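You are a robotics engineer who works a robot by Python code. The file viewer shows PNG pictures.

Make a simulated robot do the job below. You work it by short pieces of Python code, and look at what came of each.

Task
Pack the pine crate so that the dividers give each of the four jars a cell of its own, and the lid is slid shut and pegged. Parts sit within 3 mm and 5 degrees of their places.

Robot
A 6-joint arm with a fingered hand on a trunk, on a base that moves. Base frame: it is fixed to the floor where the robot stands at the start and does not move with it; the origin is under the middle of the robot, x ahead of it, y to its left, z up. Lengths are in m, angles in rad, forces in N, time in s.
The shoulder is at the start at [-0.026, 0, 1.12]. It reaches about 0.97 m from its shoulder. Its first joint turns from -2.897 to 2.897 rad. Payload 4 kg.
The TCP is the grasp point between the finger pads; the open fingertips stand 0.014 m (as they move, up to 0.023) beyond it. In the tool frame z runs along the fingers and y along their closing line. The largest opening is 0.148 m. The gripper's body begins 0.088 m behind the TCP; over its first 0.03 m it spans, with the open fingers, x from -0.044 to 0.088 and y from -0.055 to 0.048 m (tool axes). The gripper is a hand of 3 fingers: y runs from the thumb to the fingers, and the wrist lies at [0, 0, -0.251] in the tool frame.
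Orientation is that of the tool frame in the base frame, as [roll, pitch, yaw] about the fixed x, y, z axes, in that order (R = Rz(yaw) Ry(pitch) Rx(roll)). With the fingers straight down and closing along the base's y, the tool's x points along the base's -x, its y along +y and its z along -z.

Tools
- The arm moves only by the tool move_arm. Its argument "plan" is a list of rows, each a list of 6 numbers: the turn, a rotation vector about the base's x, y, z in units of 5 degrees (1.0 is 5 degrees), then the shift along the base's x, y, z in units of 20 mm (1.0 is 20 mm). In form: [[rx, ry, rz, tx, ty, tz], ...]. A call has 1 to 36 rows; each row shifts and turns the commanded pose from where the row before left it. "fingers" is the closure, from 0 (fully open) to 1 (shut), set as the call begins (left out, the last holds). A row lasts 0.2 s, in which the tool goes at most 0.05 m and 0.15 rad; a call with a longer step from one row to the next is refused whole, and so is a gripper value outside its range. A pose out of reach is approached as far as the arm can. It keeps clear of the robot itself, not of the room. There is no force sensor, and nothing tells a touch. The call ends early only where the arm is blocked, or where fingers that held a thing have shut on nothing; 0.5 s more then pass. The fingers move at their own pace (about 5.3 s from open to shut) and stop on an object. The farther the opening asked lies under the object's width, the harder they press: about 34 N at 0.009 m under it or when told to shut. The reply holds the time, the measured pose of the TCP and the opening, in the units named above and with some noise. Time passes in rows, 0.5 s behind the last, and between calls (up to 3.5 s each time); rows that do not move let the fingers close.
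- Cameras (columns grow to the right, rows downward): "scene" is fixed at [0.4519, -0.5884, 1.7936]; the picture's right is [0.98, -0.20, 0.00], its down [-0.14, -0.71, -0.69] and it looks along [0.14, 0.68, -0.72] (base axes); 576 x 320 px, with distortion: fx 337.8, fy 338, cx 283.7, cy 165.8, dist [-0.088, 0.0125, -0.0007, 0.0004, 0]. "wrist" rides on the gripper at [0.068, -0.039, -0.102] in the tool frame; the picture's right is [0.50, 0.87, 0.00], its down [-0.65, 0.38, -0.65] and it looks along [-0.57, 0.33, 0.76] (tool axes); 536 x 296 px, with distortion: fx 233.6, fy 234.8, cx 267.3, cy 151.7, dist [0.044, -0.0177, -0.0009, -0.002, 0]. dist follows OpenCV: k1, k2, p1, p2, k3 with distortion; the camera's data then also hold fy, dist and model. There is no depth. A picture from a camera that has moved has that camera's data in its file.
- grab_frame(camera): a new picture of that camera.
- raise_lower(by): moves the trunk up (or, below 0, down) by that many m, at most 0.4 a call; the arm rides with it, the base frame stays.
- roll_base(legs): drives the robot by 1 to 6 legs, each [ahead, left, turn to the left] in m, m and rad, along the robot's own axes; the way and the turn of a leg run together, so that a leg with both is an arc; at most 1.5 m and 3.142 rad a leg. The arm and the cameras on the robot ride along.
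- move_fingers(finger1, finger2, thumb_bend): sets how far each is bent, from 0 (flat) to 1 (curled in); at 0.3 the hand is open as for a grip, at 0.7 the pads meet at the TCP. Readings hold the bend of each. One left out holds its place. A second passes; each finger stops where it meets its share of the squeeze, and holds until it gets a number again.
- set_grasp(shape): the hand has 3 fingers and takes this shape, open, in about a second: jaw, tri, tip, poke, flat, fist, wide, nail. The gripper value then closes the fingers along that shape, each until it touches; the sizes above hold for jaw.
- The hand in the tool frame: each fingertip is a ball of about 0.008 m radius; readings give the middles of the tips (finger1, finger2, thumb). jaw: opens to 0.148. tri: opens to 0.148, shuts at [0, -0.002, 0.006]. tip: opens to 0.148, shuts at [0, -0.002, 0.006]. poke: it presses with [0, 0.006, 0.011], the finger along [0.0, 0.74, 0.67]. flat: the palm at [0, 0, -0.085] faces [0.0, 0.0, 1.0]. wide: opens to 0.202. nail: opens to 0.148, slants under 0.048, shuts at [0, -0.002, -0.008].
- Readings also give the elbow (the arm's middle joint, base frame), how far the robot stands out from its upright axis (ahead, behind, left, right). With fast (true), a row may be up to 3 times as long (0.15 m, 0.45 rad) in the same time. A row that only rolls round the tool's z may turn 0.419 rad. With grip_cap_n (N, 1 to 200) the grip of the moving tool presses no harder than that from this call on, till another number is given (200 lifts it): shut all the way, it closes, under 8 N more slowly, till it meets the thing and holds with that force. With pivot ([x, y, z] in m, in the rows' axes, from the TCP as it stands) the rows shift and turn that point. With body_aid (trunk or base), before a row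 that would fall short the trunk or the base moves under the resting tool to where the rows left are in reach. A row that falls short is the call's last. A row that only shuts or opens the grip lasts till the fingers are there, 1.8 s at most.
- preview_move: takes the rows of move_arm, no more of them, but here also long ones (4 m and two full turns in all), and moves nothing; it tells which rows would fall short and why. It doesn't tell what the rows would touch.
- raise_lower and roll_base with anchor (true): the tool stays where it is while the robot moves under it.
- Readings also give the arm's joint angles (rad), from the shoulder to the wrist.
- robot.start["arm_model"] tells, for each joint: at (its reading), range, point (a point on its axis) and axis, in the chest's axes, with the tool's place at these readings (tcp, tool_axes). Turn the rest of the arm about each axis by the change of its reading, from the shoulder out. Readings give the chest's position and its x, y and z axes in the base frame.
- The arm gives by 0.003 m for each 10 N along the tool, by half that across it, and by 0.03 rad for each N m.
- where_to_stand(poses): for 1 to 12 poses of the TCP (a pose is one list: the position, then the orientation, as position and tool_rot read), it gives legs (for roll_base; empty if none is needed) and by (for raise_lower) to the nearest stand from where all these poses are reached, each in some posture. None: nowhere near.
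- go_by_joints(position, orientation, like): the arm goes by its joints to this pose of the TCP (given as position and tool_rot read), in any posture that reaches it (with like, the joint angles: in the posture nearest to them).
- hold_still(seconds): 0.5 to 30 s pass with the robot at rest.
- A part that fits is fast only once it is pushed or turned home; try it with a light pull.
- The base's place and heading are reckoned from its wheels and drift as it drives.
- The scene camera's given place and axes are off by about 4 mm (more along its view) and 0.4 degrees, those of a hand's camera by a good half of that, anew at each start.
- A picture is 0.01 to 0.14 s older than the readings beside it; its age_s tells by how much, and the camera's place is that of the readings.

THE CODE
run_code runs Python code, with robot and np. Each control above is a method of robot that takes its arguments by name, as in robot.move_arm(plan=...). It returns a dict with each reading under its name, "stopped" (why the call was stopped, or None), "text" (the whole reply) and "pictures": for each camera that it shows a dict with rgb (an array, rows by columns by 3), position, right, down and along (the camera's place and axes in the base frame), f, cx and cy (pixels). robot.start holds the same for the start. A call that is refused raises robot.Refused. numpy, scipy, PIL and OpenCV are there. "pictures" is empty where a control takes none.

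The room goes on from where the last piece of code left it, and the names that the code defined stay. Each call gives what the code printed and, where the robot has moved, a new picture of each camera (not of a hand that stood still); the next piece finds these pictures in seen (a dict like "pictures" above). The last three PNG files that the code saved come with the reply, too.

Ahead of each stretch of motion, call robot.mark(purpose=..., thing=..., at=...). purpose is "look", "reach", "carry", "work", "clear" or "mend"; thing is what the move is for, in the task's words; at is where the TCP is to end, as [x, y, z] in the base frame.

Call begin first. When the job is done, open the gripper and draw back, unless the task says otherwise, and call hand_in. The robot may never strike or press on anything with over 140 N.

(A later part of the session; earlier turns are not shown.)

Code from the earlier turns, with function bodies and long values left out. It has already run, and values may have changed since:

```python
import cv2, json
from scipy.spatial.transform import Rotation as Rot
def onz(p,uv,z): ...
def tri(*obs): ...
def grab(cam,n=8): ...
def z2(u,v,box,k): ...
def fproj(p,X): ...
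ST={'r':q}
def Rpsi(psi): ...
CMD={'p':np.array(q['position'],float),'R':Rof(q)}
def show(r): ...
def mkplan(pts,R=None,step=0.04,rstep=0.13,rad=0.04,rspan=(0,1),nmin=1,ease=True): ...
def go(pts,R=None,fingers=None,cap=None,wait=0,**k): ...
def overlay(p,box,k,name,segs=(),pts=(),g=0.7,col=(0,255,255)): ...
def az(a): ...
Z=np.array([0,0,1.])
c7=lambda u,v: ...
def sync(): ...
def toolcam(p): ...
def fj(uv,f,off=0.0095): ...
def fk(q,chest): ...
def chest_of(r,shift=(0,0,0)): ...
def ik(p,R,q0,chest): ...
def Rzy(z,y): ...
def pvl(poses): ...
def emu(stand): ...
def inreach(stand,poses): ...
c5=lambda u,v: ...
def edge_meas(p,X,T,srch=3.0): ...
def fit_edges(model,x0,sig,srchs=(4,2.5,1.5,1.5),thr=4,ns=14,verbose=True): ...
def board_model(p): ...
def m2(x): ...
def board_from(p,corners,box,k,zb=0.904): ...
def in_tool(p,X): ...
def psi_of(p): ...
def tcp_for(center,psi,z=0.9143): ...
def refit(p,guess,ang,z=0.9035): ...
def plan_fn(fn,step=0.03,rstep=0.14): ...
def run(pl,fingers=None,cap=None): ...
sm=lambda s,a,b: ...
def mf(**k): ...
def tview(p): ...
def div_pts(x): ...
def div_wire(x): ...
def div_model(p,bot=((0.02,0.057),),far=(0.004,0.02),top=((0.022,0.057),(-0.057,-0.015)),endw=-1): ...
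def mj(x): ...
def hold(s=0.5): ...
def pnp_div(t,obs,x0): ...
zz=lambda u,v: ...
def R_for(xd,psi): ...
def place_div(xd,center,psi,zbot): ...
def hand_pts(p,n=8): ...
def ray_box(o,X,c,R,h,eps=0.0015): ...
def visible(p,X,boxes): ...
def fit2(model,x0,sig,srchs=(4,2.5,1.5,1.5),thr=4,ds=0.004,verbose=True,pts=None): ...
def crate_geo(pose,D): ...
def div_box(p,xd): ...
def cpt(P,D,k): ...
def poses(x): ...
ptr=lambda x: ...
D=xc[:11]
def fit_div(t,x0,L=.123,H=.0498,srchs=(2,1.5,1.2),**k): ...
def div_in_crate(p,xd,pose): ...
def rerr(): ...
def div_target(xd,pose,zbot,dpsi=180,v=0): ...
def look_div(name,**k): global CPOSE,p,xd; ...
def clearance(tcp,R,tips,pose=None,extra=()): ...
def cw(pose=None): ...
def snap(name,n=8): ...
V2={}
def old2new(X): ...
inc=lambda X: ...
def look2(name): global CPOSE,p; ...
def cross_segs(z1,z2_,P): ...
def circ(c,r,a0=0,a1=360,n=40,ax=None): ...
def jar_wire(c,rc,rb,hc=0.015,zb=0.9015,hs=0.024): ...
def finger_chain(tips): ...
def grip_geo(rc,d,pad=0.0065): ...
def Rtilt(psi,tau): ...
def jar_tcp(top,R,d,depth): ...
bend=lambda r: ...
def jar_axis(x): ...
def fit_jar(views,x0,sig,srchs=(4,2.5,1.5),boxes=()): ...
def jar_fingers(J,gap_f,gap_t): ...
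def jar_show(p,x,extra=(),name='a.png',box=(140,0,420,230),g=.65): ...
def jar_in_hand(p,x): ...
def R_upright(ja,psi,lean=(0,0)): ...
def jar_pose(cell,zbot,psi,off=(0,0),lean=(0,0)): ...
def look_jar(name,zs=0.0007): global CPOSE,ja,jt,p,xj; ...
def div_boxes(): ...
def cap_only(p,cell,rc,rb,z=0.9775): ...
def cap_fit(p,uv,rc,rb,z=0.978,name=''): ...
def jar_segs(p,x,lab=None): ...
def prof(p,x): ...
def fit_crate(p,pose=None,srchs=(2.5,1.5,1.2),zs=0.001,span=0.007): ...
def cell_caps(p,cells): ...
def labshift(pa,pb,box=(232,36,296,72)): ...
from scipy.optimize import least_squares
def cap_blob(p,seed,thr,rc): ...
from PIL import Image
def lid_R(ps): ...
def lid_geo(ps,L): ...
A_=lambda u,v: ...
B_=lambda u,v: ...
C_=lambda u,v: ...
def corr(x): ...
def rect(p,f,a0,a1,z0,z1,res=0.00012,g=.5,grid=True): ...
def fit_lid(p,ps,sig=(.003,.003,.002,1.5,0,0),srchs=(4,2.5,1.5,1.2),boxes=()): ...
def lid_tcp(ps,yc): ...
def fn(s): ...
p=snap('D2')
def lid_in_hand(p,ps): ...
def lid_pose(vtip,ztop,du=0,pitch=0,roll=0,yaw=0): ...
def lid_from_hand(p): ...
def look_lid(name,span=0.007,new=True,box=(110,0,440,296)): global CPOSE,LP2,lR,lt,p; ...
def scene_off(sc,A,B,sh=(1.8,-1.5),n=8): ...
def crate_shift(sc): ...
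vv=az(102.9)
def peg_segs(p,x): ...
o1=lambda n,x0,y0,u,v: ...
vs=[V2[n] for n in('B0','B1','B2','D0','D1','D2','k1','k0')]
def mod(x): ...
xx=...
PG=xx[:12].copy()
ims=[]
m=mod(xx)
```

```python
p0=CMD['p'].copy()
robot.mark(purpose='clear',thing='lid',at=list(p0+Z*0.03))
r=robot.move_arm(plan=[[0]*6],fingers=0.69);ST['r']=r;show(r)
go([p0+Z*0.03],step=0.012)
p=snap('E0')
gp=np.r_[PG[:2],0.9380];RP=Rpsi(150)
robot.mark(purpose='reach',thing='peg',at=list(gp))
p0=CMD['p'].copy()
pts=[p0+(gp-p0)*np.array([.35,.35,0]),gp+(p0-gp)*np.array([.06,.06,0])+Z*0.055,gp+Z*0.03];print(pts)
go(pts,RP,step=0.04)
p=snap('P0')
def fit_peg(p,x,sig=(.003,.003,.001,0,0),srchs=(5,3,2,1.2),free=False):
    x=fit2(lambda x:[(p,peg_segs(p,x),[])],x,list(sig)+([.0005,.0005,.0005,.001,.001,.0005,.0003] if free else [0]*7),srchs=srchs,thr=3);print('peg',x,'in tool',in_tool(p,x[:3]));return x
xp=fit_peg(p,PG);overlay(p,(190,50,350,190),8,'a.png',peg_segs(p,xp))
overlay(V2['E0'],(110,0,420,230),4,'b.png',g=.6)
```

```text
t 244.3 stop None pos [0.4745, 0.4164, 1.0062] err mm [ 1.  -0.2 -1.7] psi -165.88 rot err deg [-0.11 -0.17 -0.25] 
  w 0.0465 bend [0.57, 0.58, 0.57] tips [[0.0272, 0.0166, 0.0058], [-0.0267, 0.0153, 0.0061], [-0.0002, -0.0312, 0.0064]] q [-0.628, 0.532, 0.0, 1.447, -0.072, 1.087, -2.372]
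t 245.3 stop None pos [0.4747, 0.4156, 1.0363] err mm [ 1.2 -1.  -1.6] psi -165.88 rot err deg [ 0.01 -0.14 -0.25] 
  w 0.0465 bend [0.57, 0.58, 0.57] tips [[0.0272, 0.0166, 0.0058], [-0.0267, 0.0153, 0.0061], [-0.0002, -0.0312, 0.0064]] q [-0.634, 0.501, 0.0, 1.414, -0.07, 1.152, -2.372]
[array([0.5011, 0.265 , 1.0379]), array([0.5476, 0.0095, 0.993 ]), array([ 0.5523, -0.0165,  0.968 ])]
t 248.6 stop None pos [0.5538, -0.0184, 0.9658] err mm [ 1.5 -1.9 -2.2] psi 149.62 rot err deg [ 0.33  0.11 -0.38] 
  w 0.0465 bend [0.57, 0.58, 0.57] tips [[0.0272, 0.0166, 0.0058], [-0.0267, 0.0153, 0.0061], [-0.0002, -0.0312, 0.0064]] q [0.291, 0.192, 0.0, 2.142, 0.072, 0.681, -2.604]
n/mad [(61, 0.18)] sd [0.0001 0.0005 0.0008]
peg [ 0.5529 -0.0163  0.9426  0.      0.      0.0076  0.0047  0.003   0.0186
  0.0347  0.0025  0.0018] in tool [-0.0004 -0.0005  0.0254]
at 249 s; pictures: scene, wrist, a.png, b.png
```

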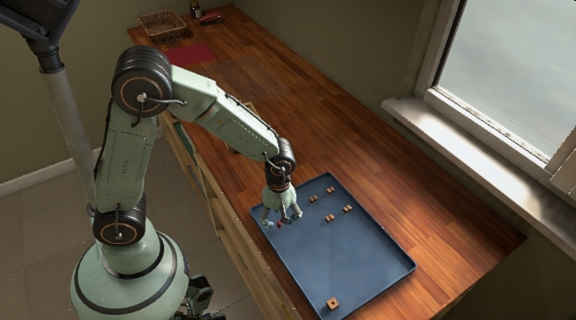

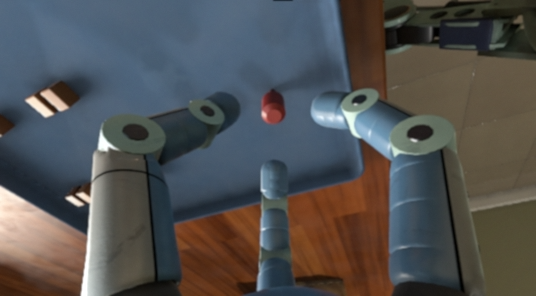

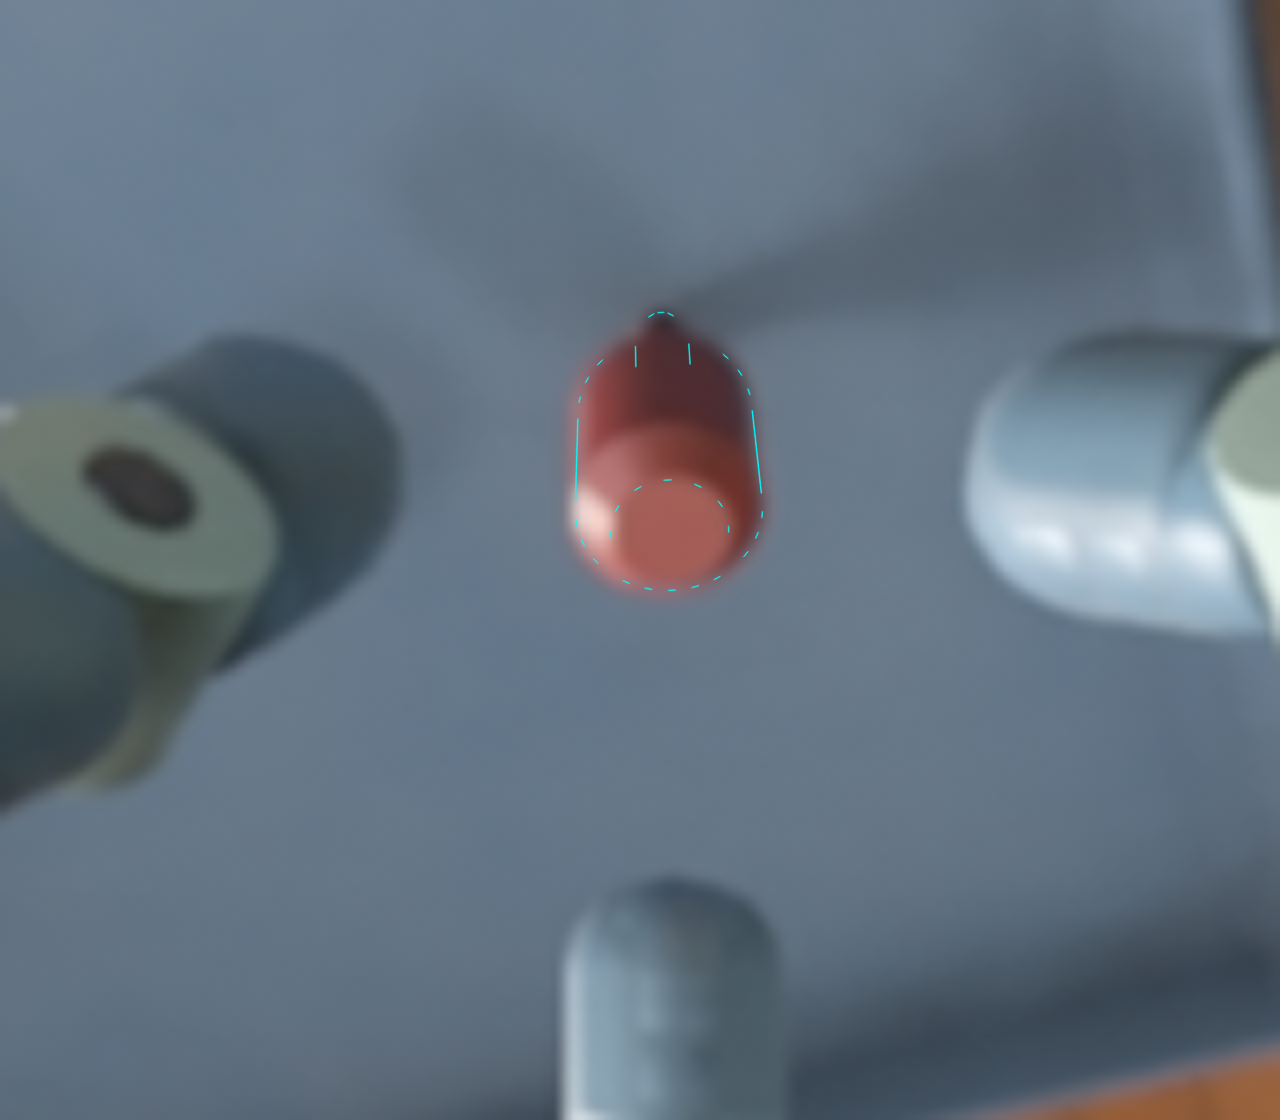

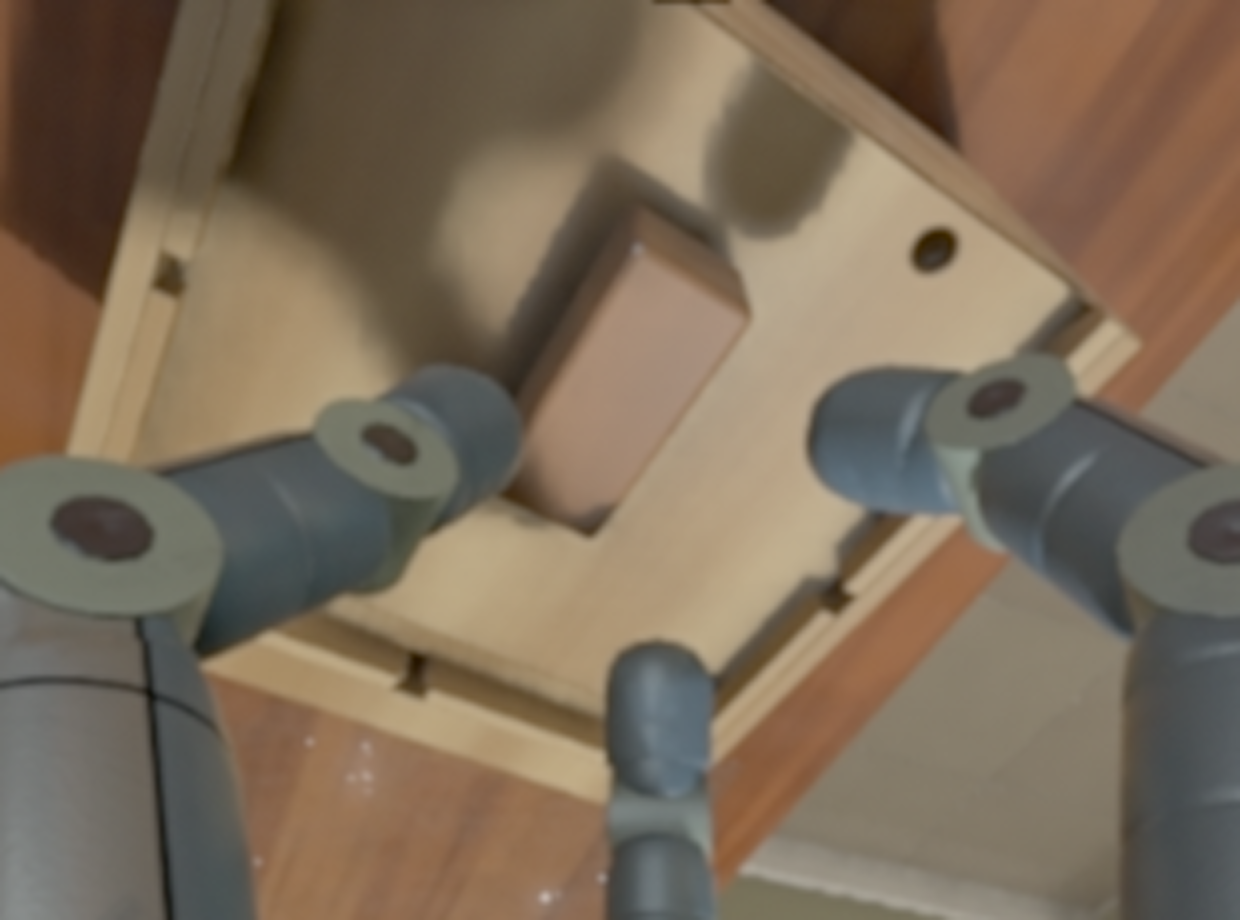

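```python
gp=np.array([0.5527,-0.0162,0.9412]);assert np.linalg.norm(gp-CMD['p'])<0.03
go([gp],fingers=0.785,step=0.01)
p=snap('P1')
xp1=fit_peg(p,xp,(.003,.003,.002,0,0))
vs=[V2[n] for n in('P0','P1','B0','B1','B2','D0','D1','D2','k1','k0')]
def mod(x):
    out=[]
    for i,v in enumerate(vs):
        y=x[:12].copy();y[:3]+=x[15+3*i:18+3*i]+(x[12:15] if i<2 else 0);out.append((v,peg_segs(v,y),[]))
    return out
xx=fit2(mod,np.r_[PG,0.0005,0.0003,0.002,np.zeros(3*len(vs))],np.r_[.002,.002,.003,0,0,.001,.001,.001,.002,.003,.0005,.0003,[.002]*3,[.0004]*6,[.0008]*(3*len(vs)-6)],srchs=(3,2,1.5,1.2),thr=2);print(xx[:21])
xq=xx[:12].copy();xq[:3]+=xx[12:15]+xx[18:21];print(in_tool(p,xq[:3]),p['tips'])
overlay(p,(190,60,350,200),8,'a.png',peg_segs(p,xq))
sc=grab('scene',12); overlay(sc,(250,195,315,245),16,'b.png',g=.6)
```

```text
t 249.8 stop None pos [0.554, -0.0167, 0.9411] err mm [ 1.3 -0.5 -0.1] psi 149.74 rot err deg [ 0.21  0.25 -0.26] 
  w 0.0312 bend [0.63, 0.63, 0.62] tips [[0.0184, 0.011, 0.0051], [-0.0183, 0.0092, 0.0052], [-0.0004, -0.0217, 0.0042]] q [0.288, 0.248, 0.0, 2.155, 0.075, 0.611, -2.606]
n/mad [(46, 0.24)] sd [0.0001 0.0005 0.0006]
peg [ 0.5522 -0.017   0.9419  0.      0.      0.0076  0.0047  0.003   0.0186
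  0.0347  0.0025  0.0018] in tool [ 0.001   0.     -0.0007]
n/mad [(61, 0.2), (46, 0.25), (58, 0.12), (55, 0.17), (57, 0.15), (20, 0.12), (27, 0.1), (34, 0.12), (32, 0.22), (24, 0.27)] sd [0.0004 0.0004 0.0006 0.0001 0.0001 0.0001 0.0002 0.0003 0.0002 0.0002
 0.0006 0.0008 0.0009 0.0005]
[ 0.5523 -0.0165  0.9392  0.      0.      0.0077  0.0048  0.0029  0.0185
  0.0346  0.0024  0.0018  0.0003  0.0001  0.0026  0.0004  0.0004  0.0003
 -0.0004 -0.0004 -0.0003]
[ 0.0008  0.0002 -0.0004] [[ 0.0184  0.011   0.0051]
 [-0.0183  0.0092  0.0052]
 [-0.0004 -0.0217  0.0042]]
at 250 s; pictures: scene, wrist, a.png, b.png
```

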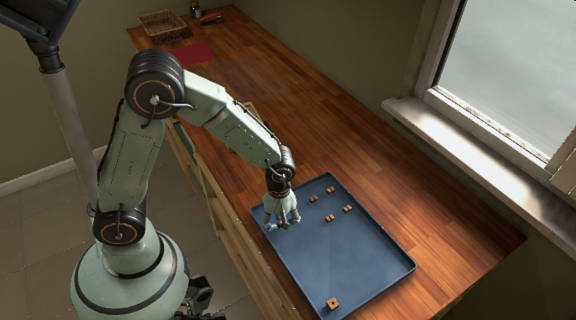

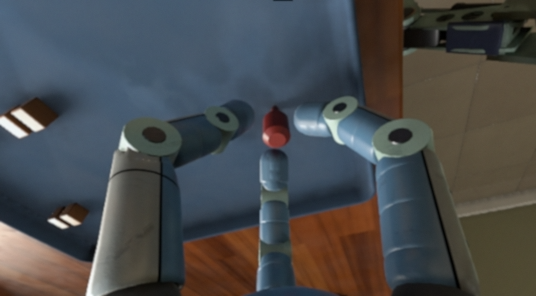

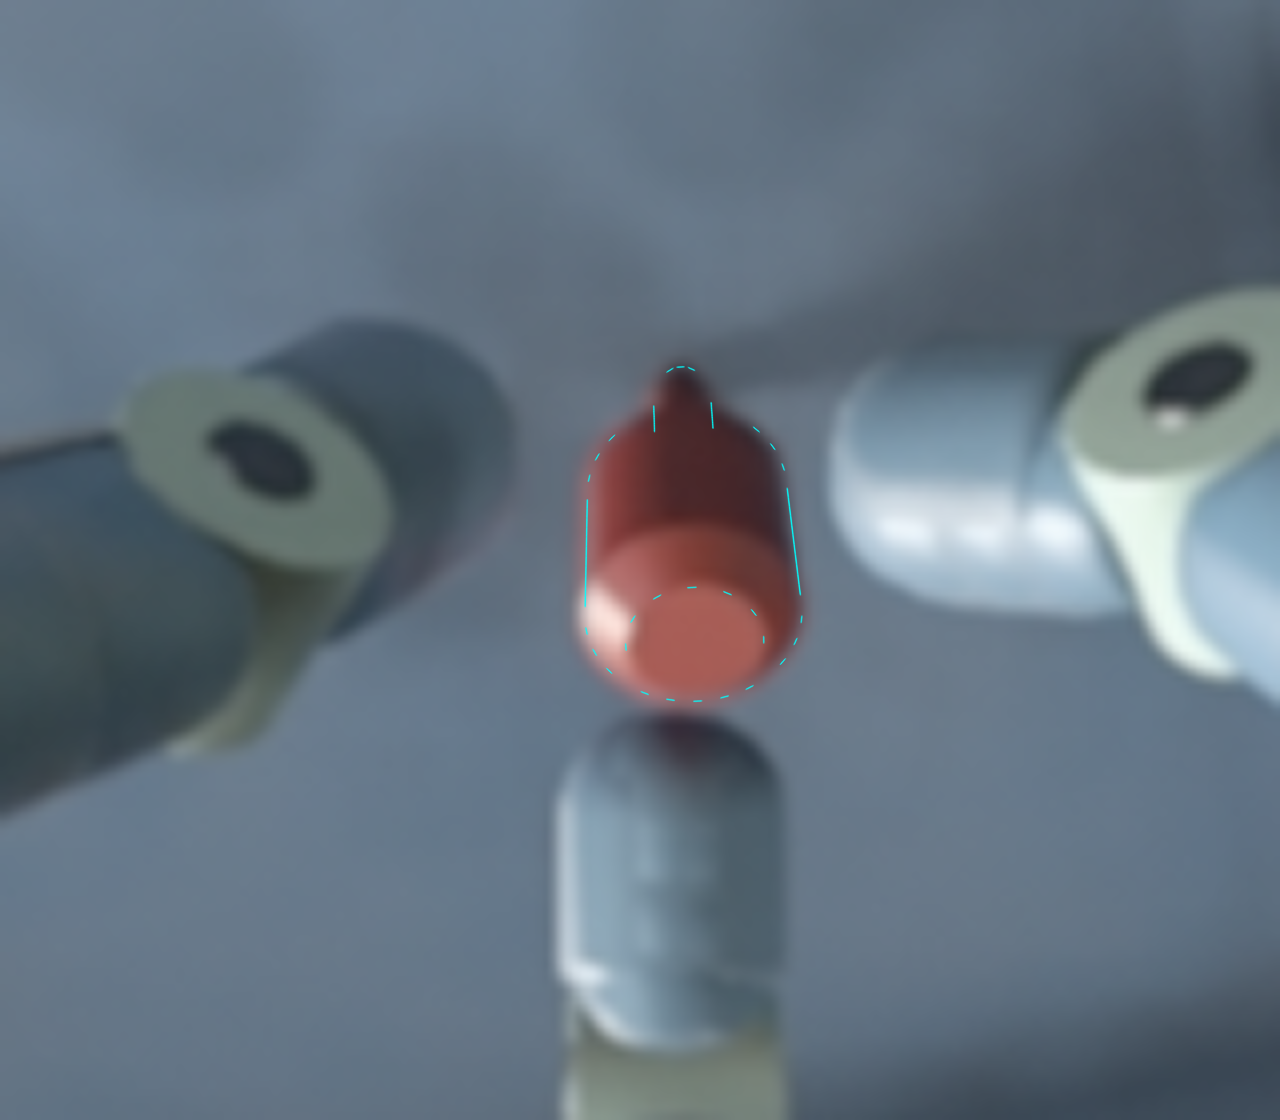

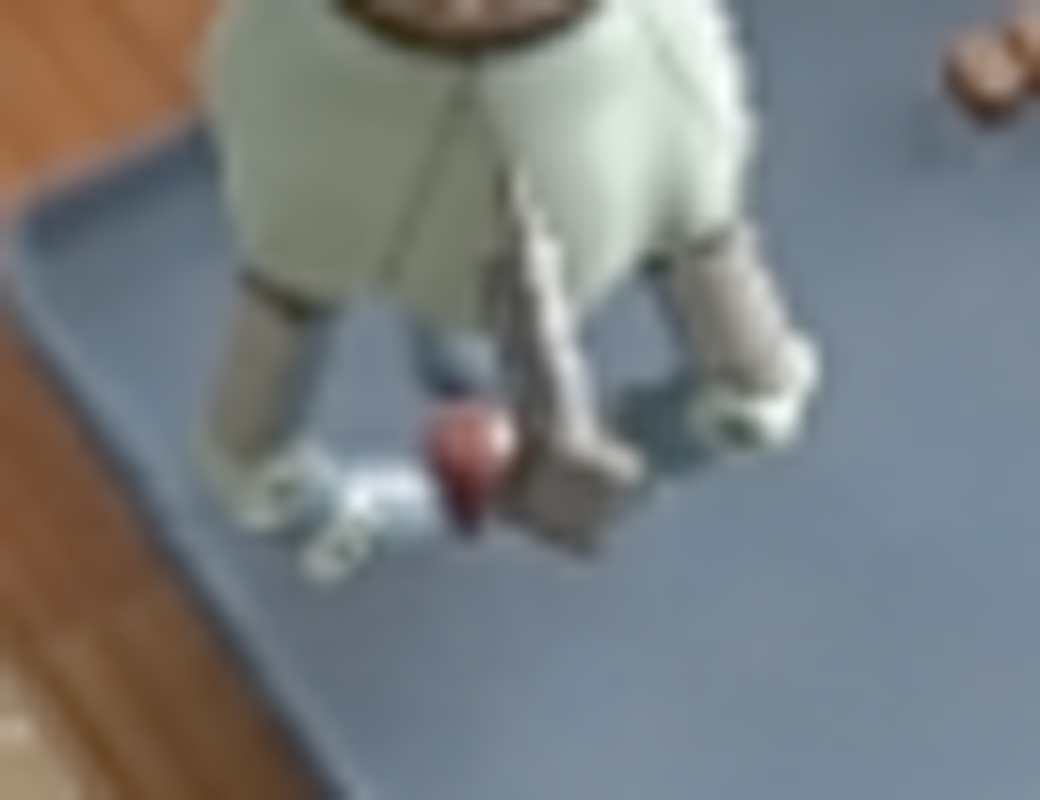

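```python
d=CMD['R'].apply([0.0003,0.0008,0.0012]);print(d)
r=robot.move_arm(plan=[[0,0,0]+[float(x) for x in d/0.02]]+[[0]*6]*6,fingers=0.945,grip_cap_n=7);CMD['p']=CMD['p']+d;ST['r']=r;show(r)
p=snap('P2')
xp2=fit_peg(p,xq,(.002,.002,.0005,4,4));overlay(p,(190,60,350,200),8,'a.png',peg_segs(p,xp2))
```

```text
[-0.0008  0.0001 -0.0012]
t 251.3 stop None pos [0.5529, -0.0158, 0.9396] err mm [ 1.   0.3 -0.4] psi 149.74 rot err deg [ 0.21  0.25 -0.26] 
  w 0.0146 bend [0.67, 0.67, 0.66] tips [[0.0117, 0.0066, 0.0047], [-0.0125, 0.0069, 0.005], [-0.0002, -0.0132, 0.005]] q [0.284, 0.248, 0.0, 2.159, 0.075, 0.606, -2.602]
n/mad [(16, 0.05)] sd [0.0005 0.0005 0.0005 0.6001 1.1024]
peg [ 0.5525 -0.016   0.9416 -1.1619  0.8007  0.0077  0.0048  0.0029  0.0185
  0.0346  0.0024  0.0018] in tool [-0.0004 -0.0005 -0.0016]
at 251 s; pictures: scene, wrist, a.png
```

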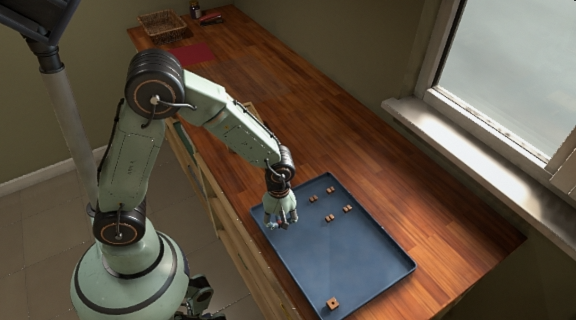

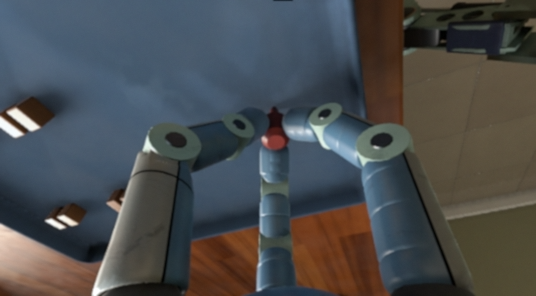

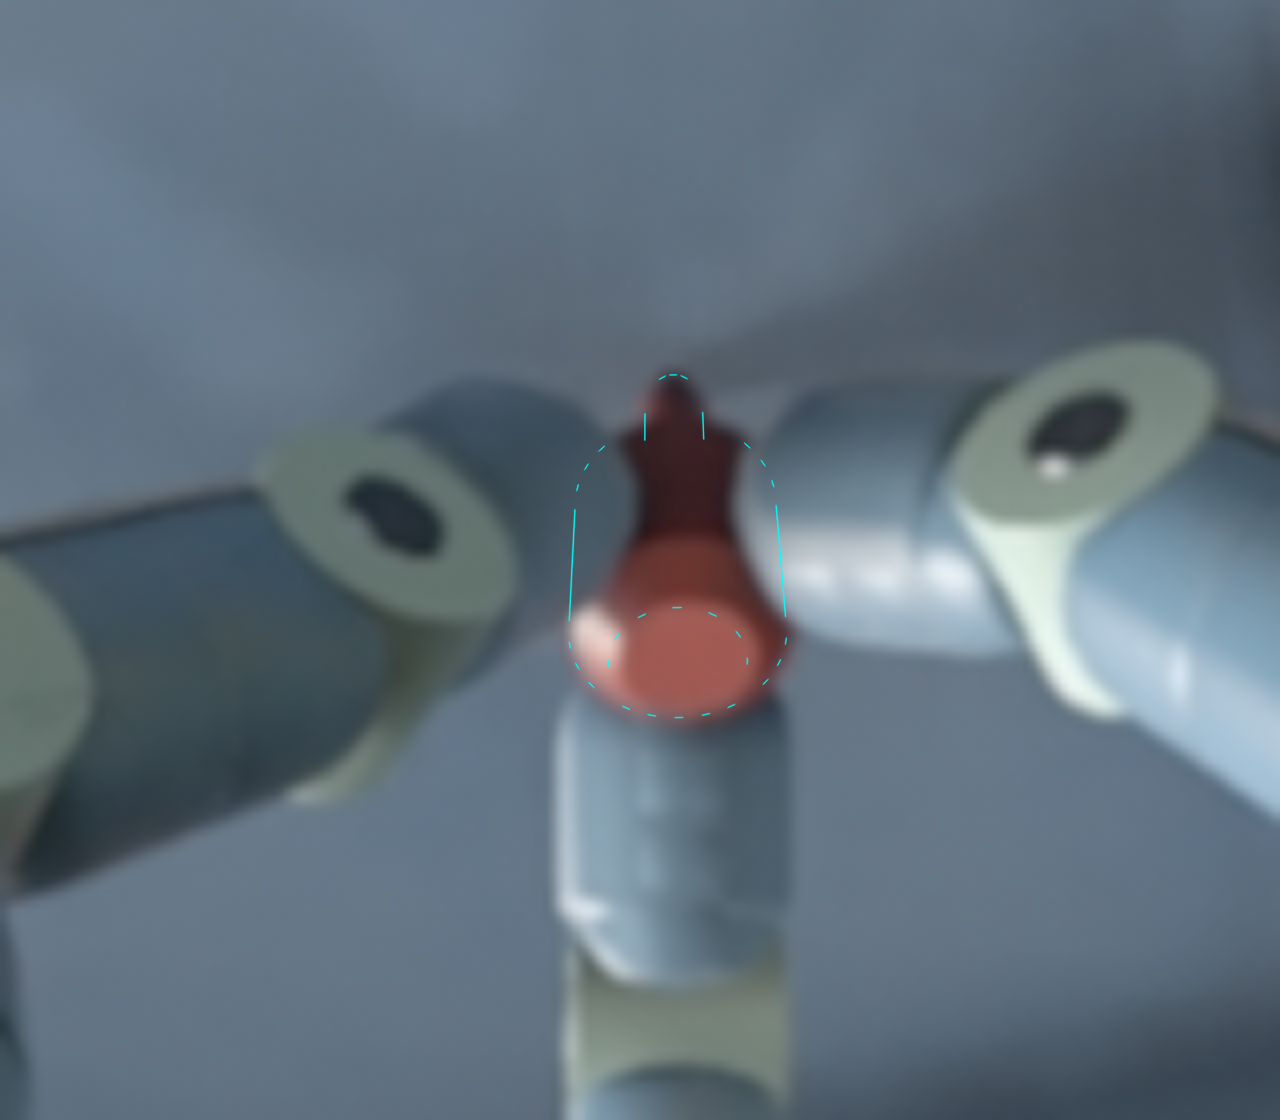

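```python
CPOSE=np.array([0.4756,0.4421,0.002,12.9])
robot.mark(purpose='carry',thing='peg',at=list(cw()(-.036,-.0683,1.005)))
go([CMD['p']+Z*0.03],step=0.01)
p=snap('P3')
def peg_segs2(p,x):
    c=x[:3];Rj=Rot.from_rotvec(np.radians([x[3],x[4],0])).as_matrix();rh,rt,hc,hh,H,rs,rp=x[5:12];o=Rj.T@(p['position']-c);a=np.degrees(np.arctan2(o[1],o[0]));S=[]
    W=lambda r,t,h:c+Rj@(az(t)*r-Z*h)
    def arc(r,h,ts):
        for t in ts: m=W(r,a+t,h);tg=Rj@az(a+t+90)*0.0002;S.append((m-tg,m+tg))
    arc(rt,0,(-30,0,30,60,90) if False else (-40,-20,0,20,40));arc(rh,hc,(-15,0,15,100,115,130,150,180,210,230,245,260));arc(rp,H,(-40,0,40))
    for s in(-1,1):S.append((W(rs,a+s*88,H-.0055),W(rs,a+s*88,H-.004)));S.append((W(rs,a+s*88,H-.004),W(rs,a+s*88,H-.0028)))
    return S
def fit_peg2(p,x,sig=(.001,.001,.0003,4,4),srchs=(2,1.5,1.2)):
    x=fit_edges(lambda x:[(p,a,b) for a,b in peg_segs2(p,x)],x,list(sig)+[1e-7]*7,srchs=srchs,ns=2,verbose=False,thr=2)
    a=Rot.from_rotvec(np.radians([x[3],x[4],0])).apply(Z);print('peg',x[:5],'top in tool',in_tool(p,x[:3]),'tip',in_tool(p,x[:3]-a*x[9]));return x
x1=fit_peg2(V2['P1'],xq);x2=fit_peg2(V2['P2'],xp2)
x_=x2.copy();x_[2]+=0.03;x3=fit_peg2(p,x_)
overlay(p,(220,80,330,180),12,'a.png',peg_segs2(p,x3))
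# the hole, from the two views at the crate
def hole_uv(p,X):
    uv=fproj(p,X);x0,y0=(uv-14).astype(int);g=p['f32'][y0:y0+29,x0:x0+29].mean(2);G=cv2.resize(g,None,fx=8,fy=8,interpolation=cv2.INTER_CUBIC);c=G[70:160,70:160].min();bg=np.median(G)
    n,l=cv2.connectedComponents((G<c+(bg-c)*.55).astype(np.uint8));i=np.unravel_index(G[70:160,70:160].argmin(),(90,90));m=(l==l[i[0]+70,i[1]+70]).astype(np.uint8)
    ct=max(cv2.findContours(m,cv2.RETR_EXTERNAL,cv2.CHAIN_APPROX_NONE)[0],key=len)[:,0];return (ct+.5)/8-.5+[x0,y0]
def hole_fit(p,X):
    Q=np.array([onz(p,u,X[2]) for u in hole_uv(p,X)[::3]])[:,:2];s=least_squares(lambda x:np.linalg.norm(Q-x[:2],axis=1)-x[2],np.r_[Q.mean(0),.003]);print('hole',s.x,np.abs(s.fun).mean());return np.r_[s.x[:2],X[2]]
for n in('D9','E0'):
    v=V2[n];P=crate_geo(CPOSE,D)[2];v['occ']=[(P(0,-.0085,.9855),Rot.from_euler('z',CPOSE[3],degrees=True).as_matrix(),np.array([.064,.066,.0025]))]
    c=fit_crate(v,span=.004);h=hole_fit(v,crate_geo(c,D)[2](-.036,-.0683,.9873));print((Rot.from_euler('z',-c[3],degrees=True).apply(h-c[:3])*1000).round(1))
```

```text
t 252.6 stop None pos [0.553, -0.0194, 0.9698] err mm [ 1.1 -3.3 -0.2] psi 149.74 rot err deg [ 0.21  0.25 -0.26] 
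  w 0.0143 bend [0.67, 0.67, 0.66] tips [[0.0117, 0.0066, 0.0047], [-0.0125, 0.0069, 0.005], [-0.0002, -0.0132, 0.005]] q [0.29, 0.187, 0.0, 2.14, 0.068, 0.688, -2.601]
peg [ 0.5523 -0.017   0.9416  0.4157  0.2231] top in tool [ 0.0009 -0.     -0.0004] tip [0.0007 0.0002 0.0342]
peg [ 0.5521 -0.0166  0.9418 -0.1055  0.4756] top in tool [ 0.0004 -0.0005 -0.0018] tip [ 0.0006 -0.0002  0.0328]
peg [ 0.5521 -0.0166  0.972  -1.0968  0.4419] top in tool [ 0.0003 -0.0005 -0.002 ] tip [ 0.001  -0.0006  0.0327]
n/mad [(123, 0.19)] sd [0.     0.0001 0.0001 0.0726]
crate [ 0.4754  0.4425  0.0023 13.188 ]
hole [0.4551 0.3679 0.0038] 4.357892009164217e-05
[-36.8 -68.  987.3]
n/mad [(122, 0.27)] sd [0.0001 0.0001 0.0001 0.1006]
crate [ 0.4768  0.4414  0.002  13.0972]
hole [0.4571 0.3668 0.0038] 5.047408460735583e-05
[-36.1 -68.2 987.3]
at 253 s; pictures: scene, wrist, a.png
```

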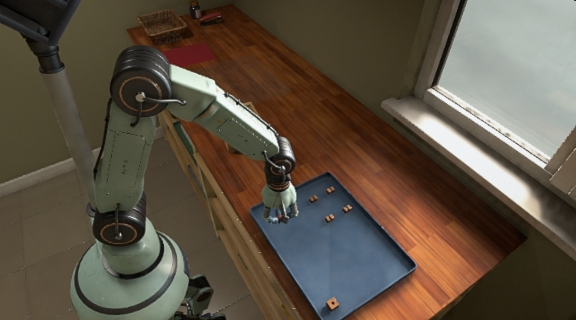

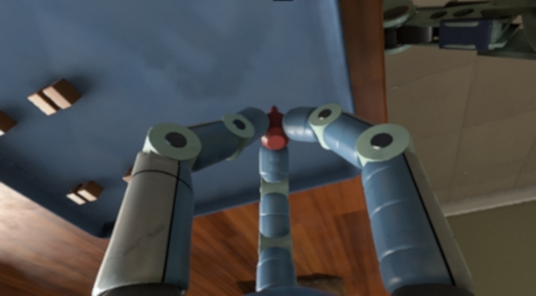

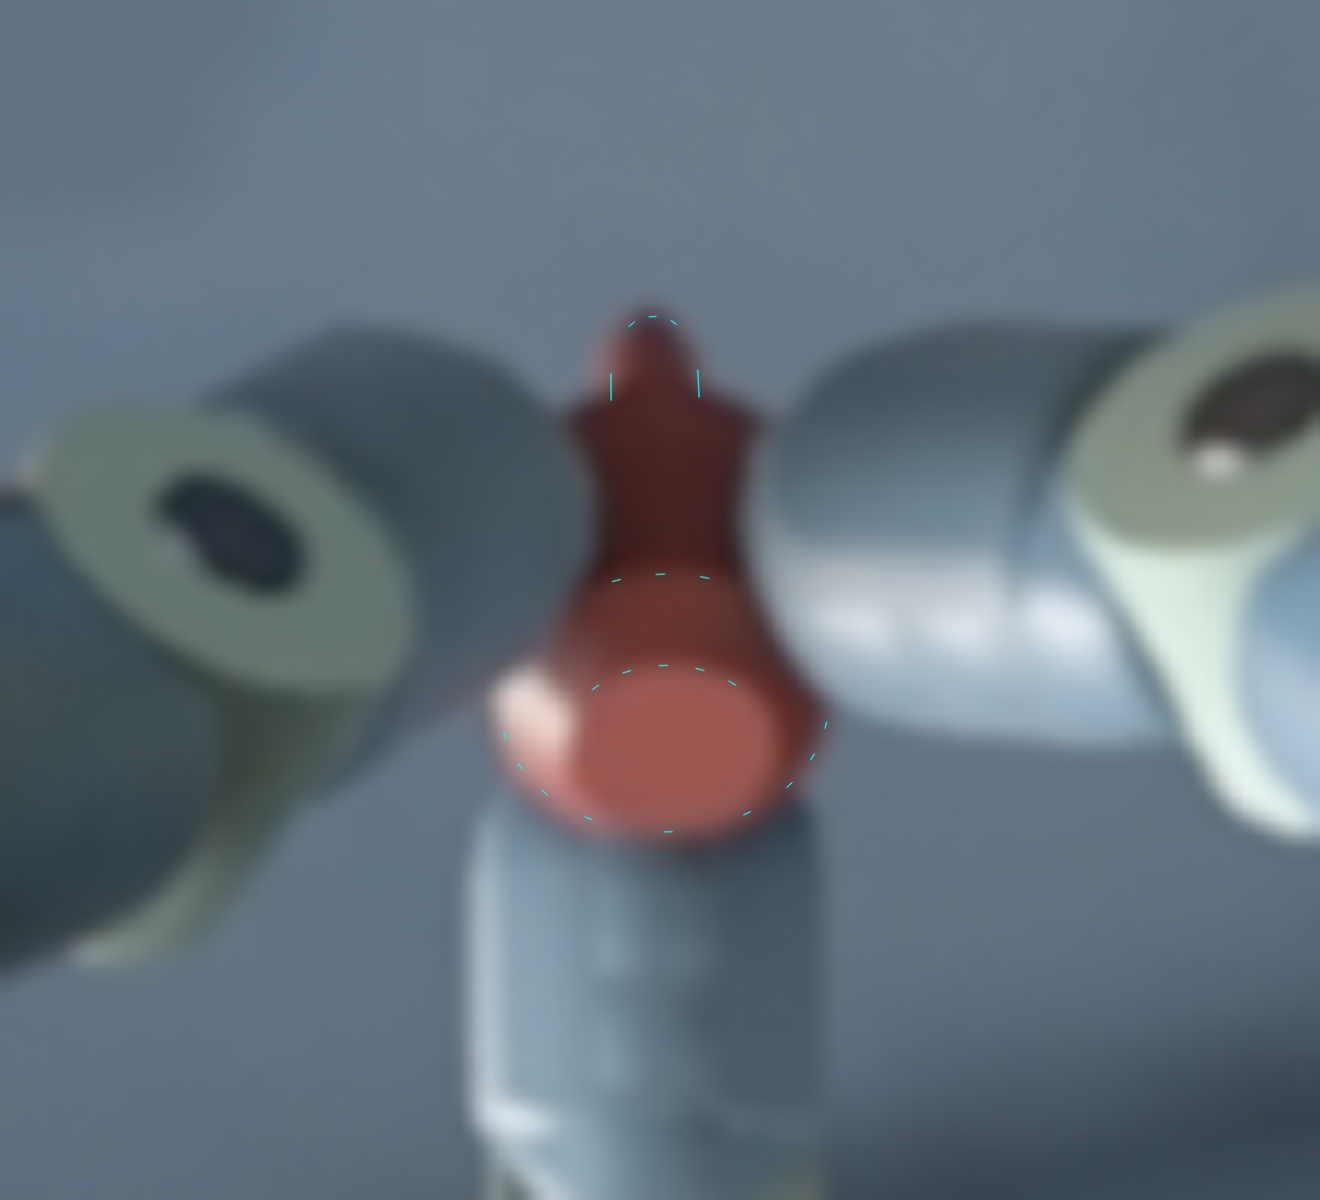

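```python
pt=np.array([0.0006,-0.0004,0.0335]);HOLE=np.array([0.4555,0.3676,0.9895]);RH=Rpsi(193)
g=HOLE+Z*0.008-RH.apply(pt);p0=CMD['p'].copy()
pts=[p0+(g-p0)*np.array([.3,.3,1.1]),g+(p0-g)*np.array([.1,.1,0])+Z*0.012,g];print(pts)
t_=robot.preview_move(plan=mkplan(pts,RH,step=0.035)[0])['text'];print(t_)
if t_.startswith('every row'):
    go(pts,RH,step=0.035);p=snap('P4')
    def look_peg(p):
        global CPOSE
        P=crate_geo(CPOSE,D)[2];p['occ']=[(P(0,-.0085,.9855),Rot.from_euler('z',CPOSE[3],degrees=True).as_matrix(),np.array([.064,.066,.0025])),(P(0,-.0255,.996),Rot.from_euler('z',CPOSE[3],degrees=True).as_matrix(),np.array([.012,.025,.01]))]
        CPOSE=fit_crate(p,span=.004)
        x_=x3.copy();x_[:3]=p['tcp']+p['R']@np.array([0.0003,-0.0005,-0.002]);x_[3:5]=0
        return fit_peg2(p,x_)
    x4=look_peg(p);Hm=crate_geo(CPOSE,D)[2](-.0363,-.0681,.9873);print('model hole',Hm,in_tool(p,Hm))
    overlay(p,(220,60,330,170),12,'a.png',peg_segs2(p,x4)+[circ(Hm,.0038)])
    overlay(p,(60,0,460,260),3,'b.png',crate_geo(CPOSE,D)[0])
```

```text
[array([0.5228, 0.0992, 1.0371]), array([0.4647, 0.3297, 1.043 ]), array([0.455 , 0.3681, 1.031 ])]
every row is in reach
fingertips at the last pose, as now bent (base frame): [[0.452, 0.353, 1.025], [0.447, 0.377, 1.025], [0.469, 0.37, 1.025]]
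t 255.9 stop None pos [0.4577, 0.3669, 1.0295] err mm [ 2.7 -1.2 -1.5] psi -167.29 rot err deg [-0.34  0.19 -0.29] 
  w 0.0145 bend [0.67, 0.68, 0.66] tips [[0.0117, 0.0056, 0.0049], [-0.0107, 0.0066, 0.0048], [-0.0002, -0.0132, 0.005]] q [-0.618, 0.365, 0.0, 1.665, -0.096, 1.009, -2.346]
n/mad [(151, 0.3)] sd [0.0001 0.0001 0.0002 0.0509]
crate [ 0.4762  0.443   0.0023 12.6171]
peg [ 0.4556  0.3671  1.0331  0.8679 -2.2481] top in tool [ 0.0011 -0.0004 -0.0021] tip [ 0.0009 -0.0018  0.0325]
model hole [0.4557 0.3686 0.9896] [-0.0004 -0.0008  0.0414]
at 256 s; pictures: scene, wrist, a.png, b.png
```

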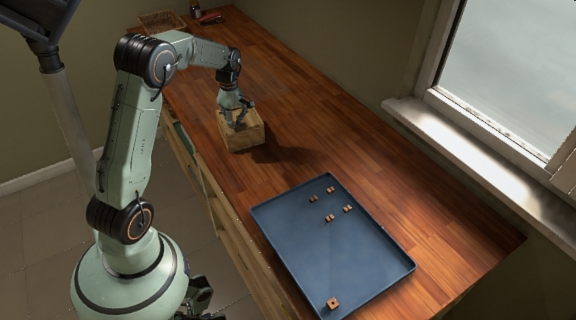

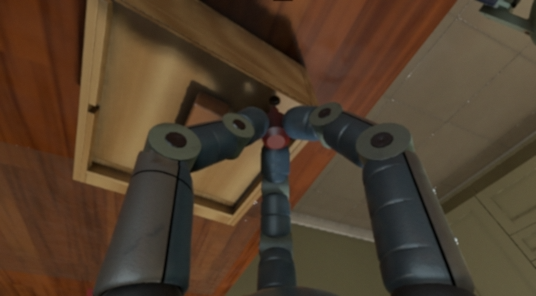

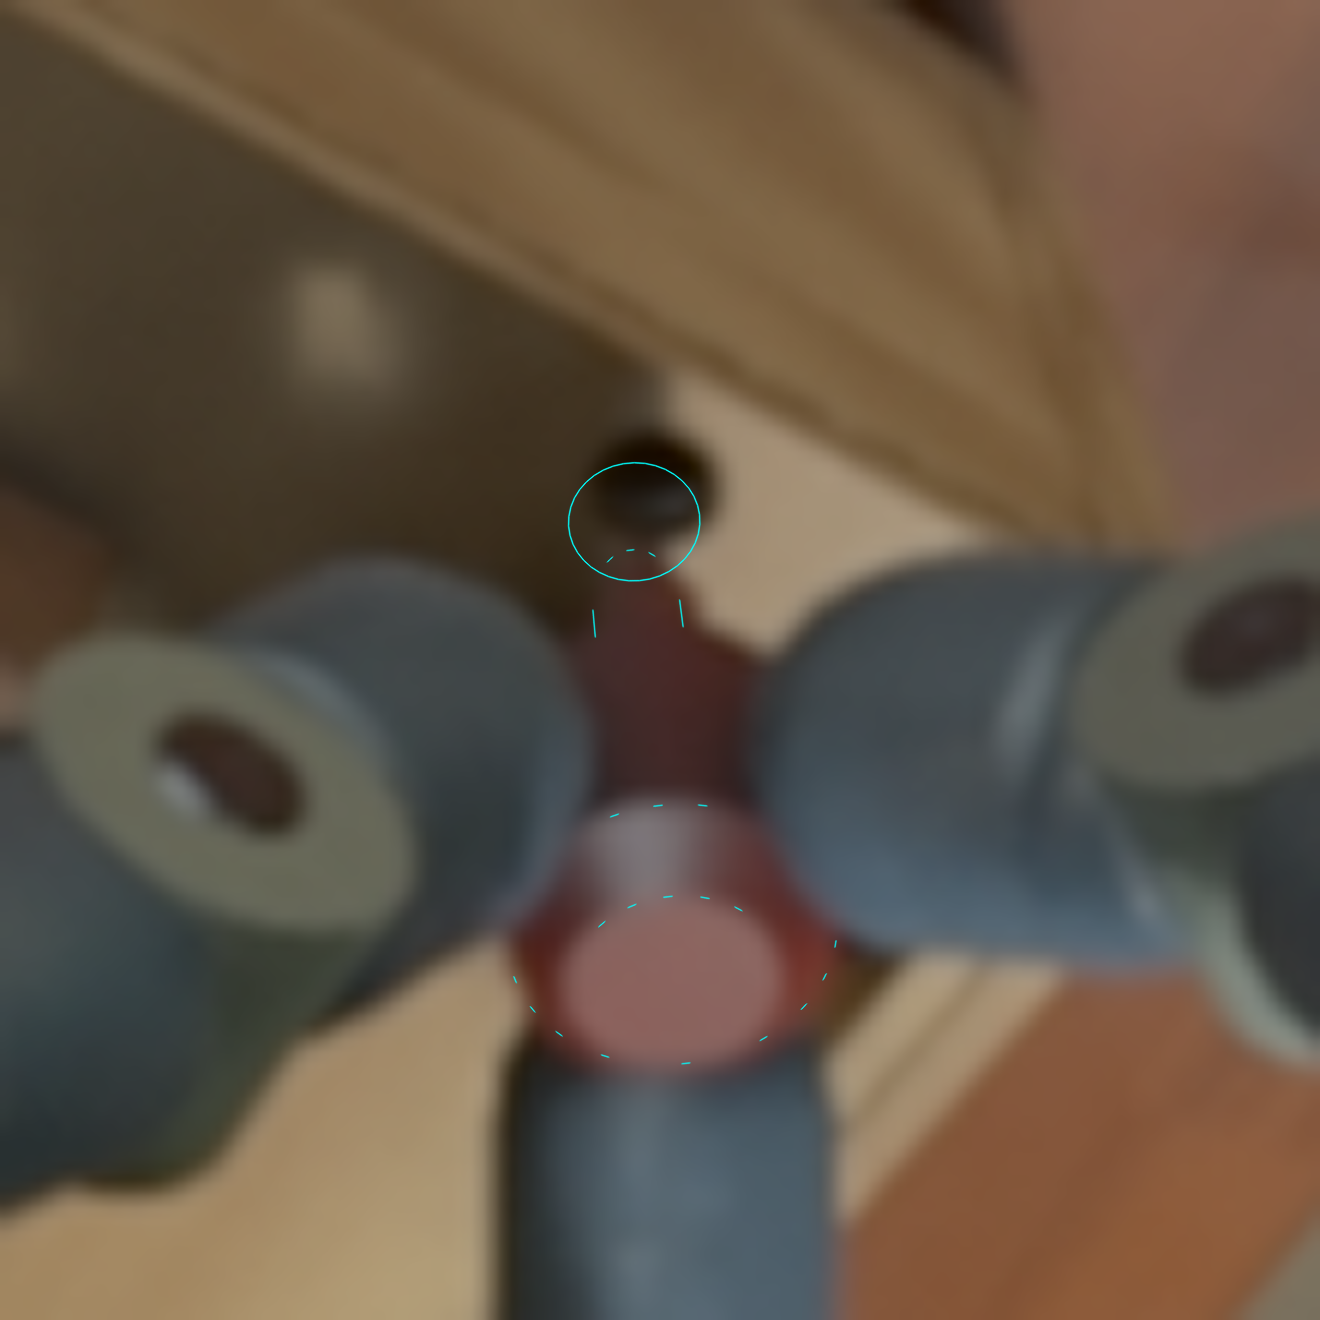

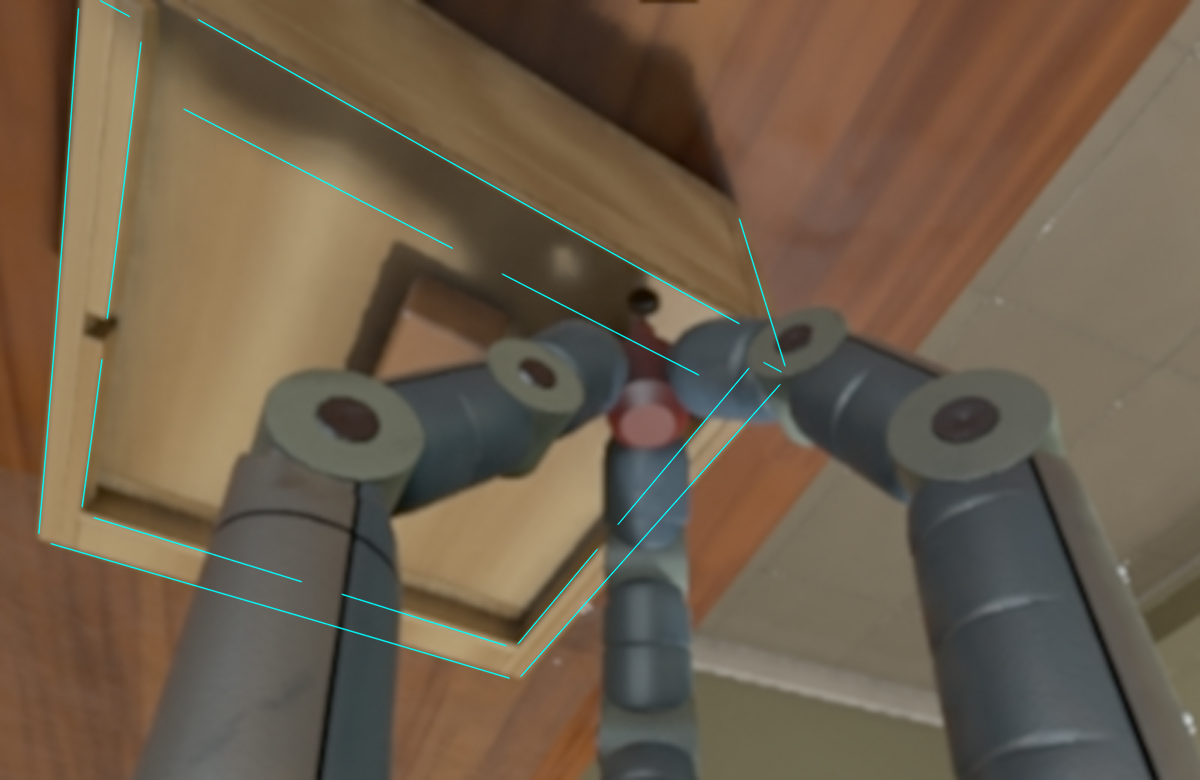

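```python
def shut_geo(x):
    S,bx,P=crate_geo(x[:4],D);S=[s for i,s in enumerate(S) if i not in(4,11,15)];zl=x[4];dv=x[5]
    S+=[(P(-.06,-.0751+dv,zl),P(.06,-.0751+dv,zl))];R=Rot.from_euler('z',x[3],degrees=True).as_matrix()
    return S,bx+[(P(0,-.0255,.996),R,np.array([.012,.025,.01]))],P
def fit_shut(p):
    p['occ']=[];x=fit2(lambda x:[(p,shut_geo(x)[0][:-1],shut_geo(x)[1])],np.r_[CPOSE,.9873,0],[.002,.002,.0015,.5,0,0],srchs=(3,2,1.5,1.2));print('crate',x);return x
for n in('D9','E0','P4'):c=fit_shut(V2[n])
CPOSE=c[:4].copy();P=crate_geo(CPOSE,D)[2]
Hh=onz(p,z2(651,486,(220,60,330,170),12),P(0,0,.9873)[2]);print(Hh,in_tool(p,Hh),(Rot.from_euler('z',-c[3],degrees=True).apply(Hh-c[:3])*1000).round(1))
a=overlay(p,(250,85,300,155),14,None,[circ(Hh,.0038)],g=.45);b=overlay(V2['P3'],(250,85,300,155),14,None,g=.45)
Image.fromarray(np.hstack([a,b])).save('a.png')
```

```text
n/mad [(104, 0.11)] sd [0.0001 0.0001 0.0001 0.0925]
crate [ 0.4756  0.4421  0.0024 13.1079  0.9873  0.    ]
n/mad [(107, 0.09)] sd [0.0001 0.0001 0.0001 0.1006]
crate [ 0.477   0.4408  0.0023 12.9201  0.9873  0.    ]
n/mad [(123, 0.19)] sd [0.0001 0.0002 0.0001 0.0496]
crate [ 0.4764  0.4411  0.0029 12.5681  0.9873  0.    ]
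[0.4568 0.3661 0.9902] [ 0.0024 -0.0013  0.0408] [-35.5 -68.9 987.3]
at 256 s; pictures: a.png
```

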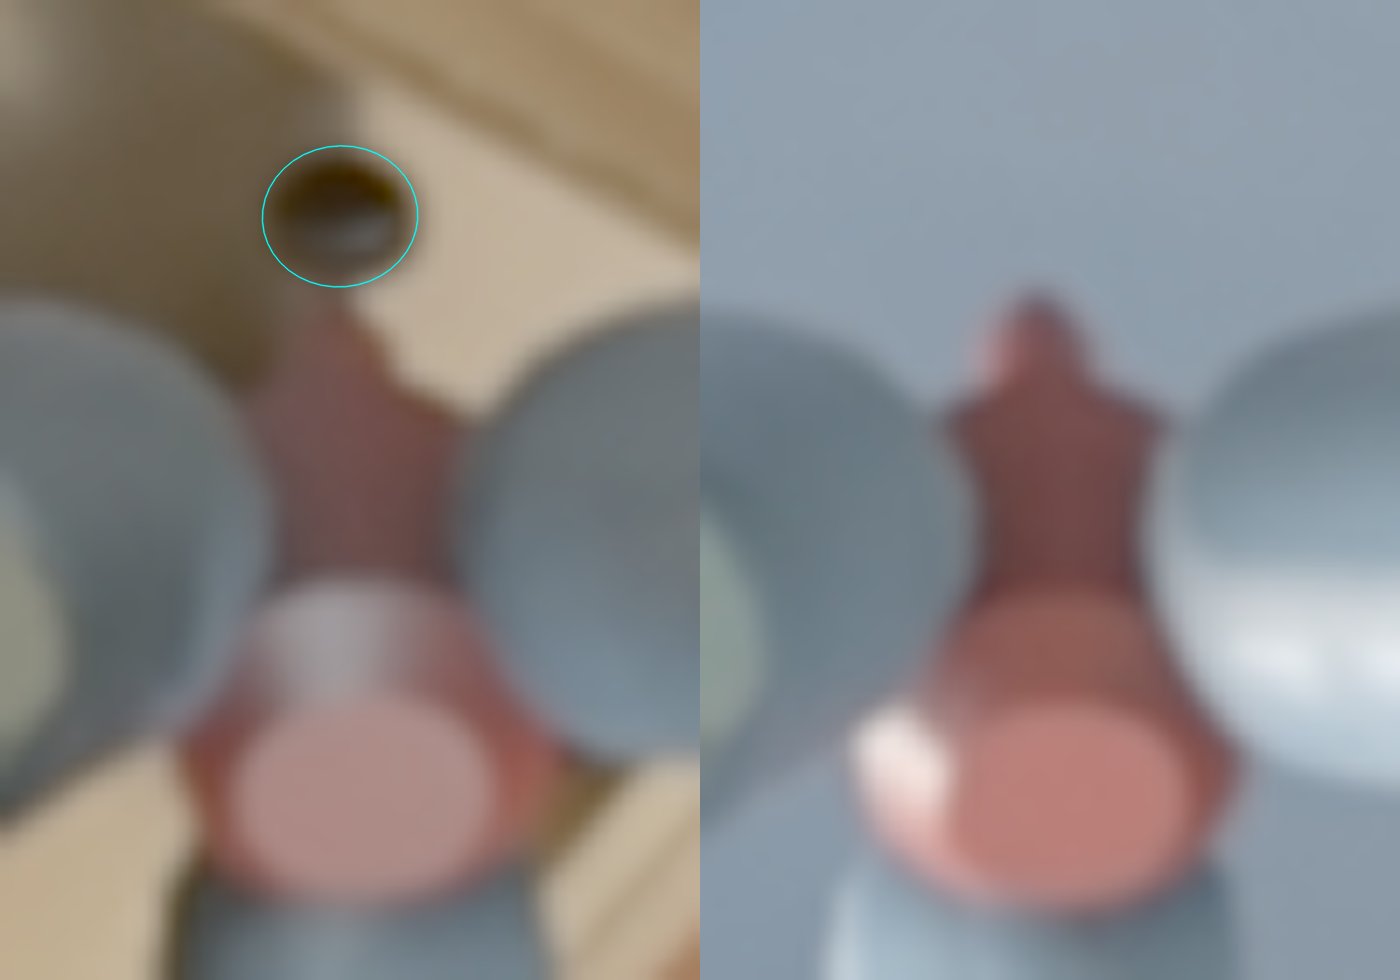

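```python
pH=CMD['p']+CMD['R'].apply([0.0013,-0.0005,0])
robot.mark(purpose='work',thing='peg',at=list(pH-Z*0.0245))
go([pH-Z*0.004,pH-Z*0.012],step=0.003,rad=0.001)
p=snap('P5');c=fit_shut(p);Hm=crate_geo(c[:4],D)[2](-.036,-.0684,.9873);print(in_tool(p,Hm))
a=overlay(p,(250,85,300,155),14,None,[circ(Hm,.0038)],g=.45);b=overlay(V2['P4'],(250,85,300,155),14,None,g=.45)
Image.fromarray(np.hstack([a,b])).save('a.png')
```

```text
t 257.5 stop None pos [0.4569, 0.3662, 1.0174] err mm [ 1.1 -0.7 -1.6] psi -167.29 rot err deg [-0.28  0.21 -0.29] 
  w 0.0145 bend [0.67, 0.68, 0.66] tips [[0.0111, 0.0066, 0.005], [-0.0128, 0.007, 0.0055], [-0.0002, -0.0132, 0.005]] q [-0.614, 0.374, 0.0, 1.684, -0.096, 0.979, -2.347]
n/mad [(123, 0.21)] sd [0.0001 0.0002 0.0001 0.0467]
crate [ 0.477   0.4413  0.0018 12.5809  0.9873  0.    ]
[ 0.0005 -0.001   0.0299]
at 258 s; pictures: scene, wrist, a.png
```

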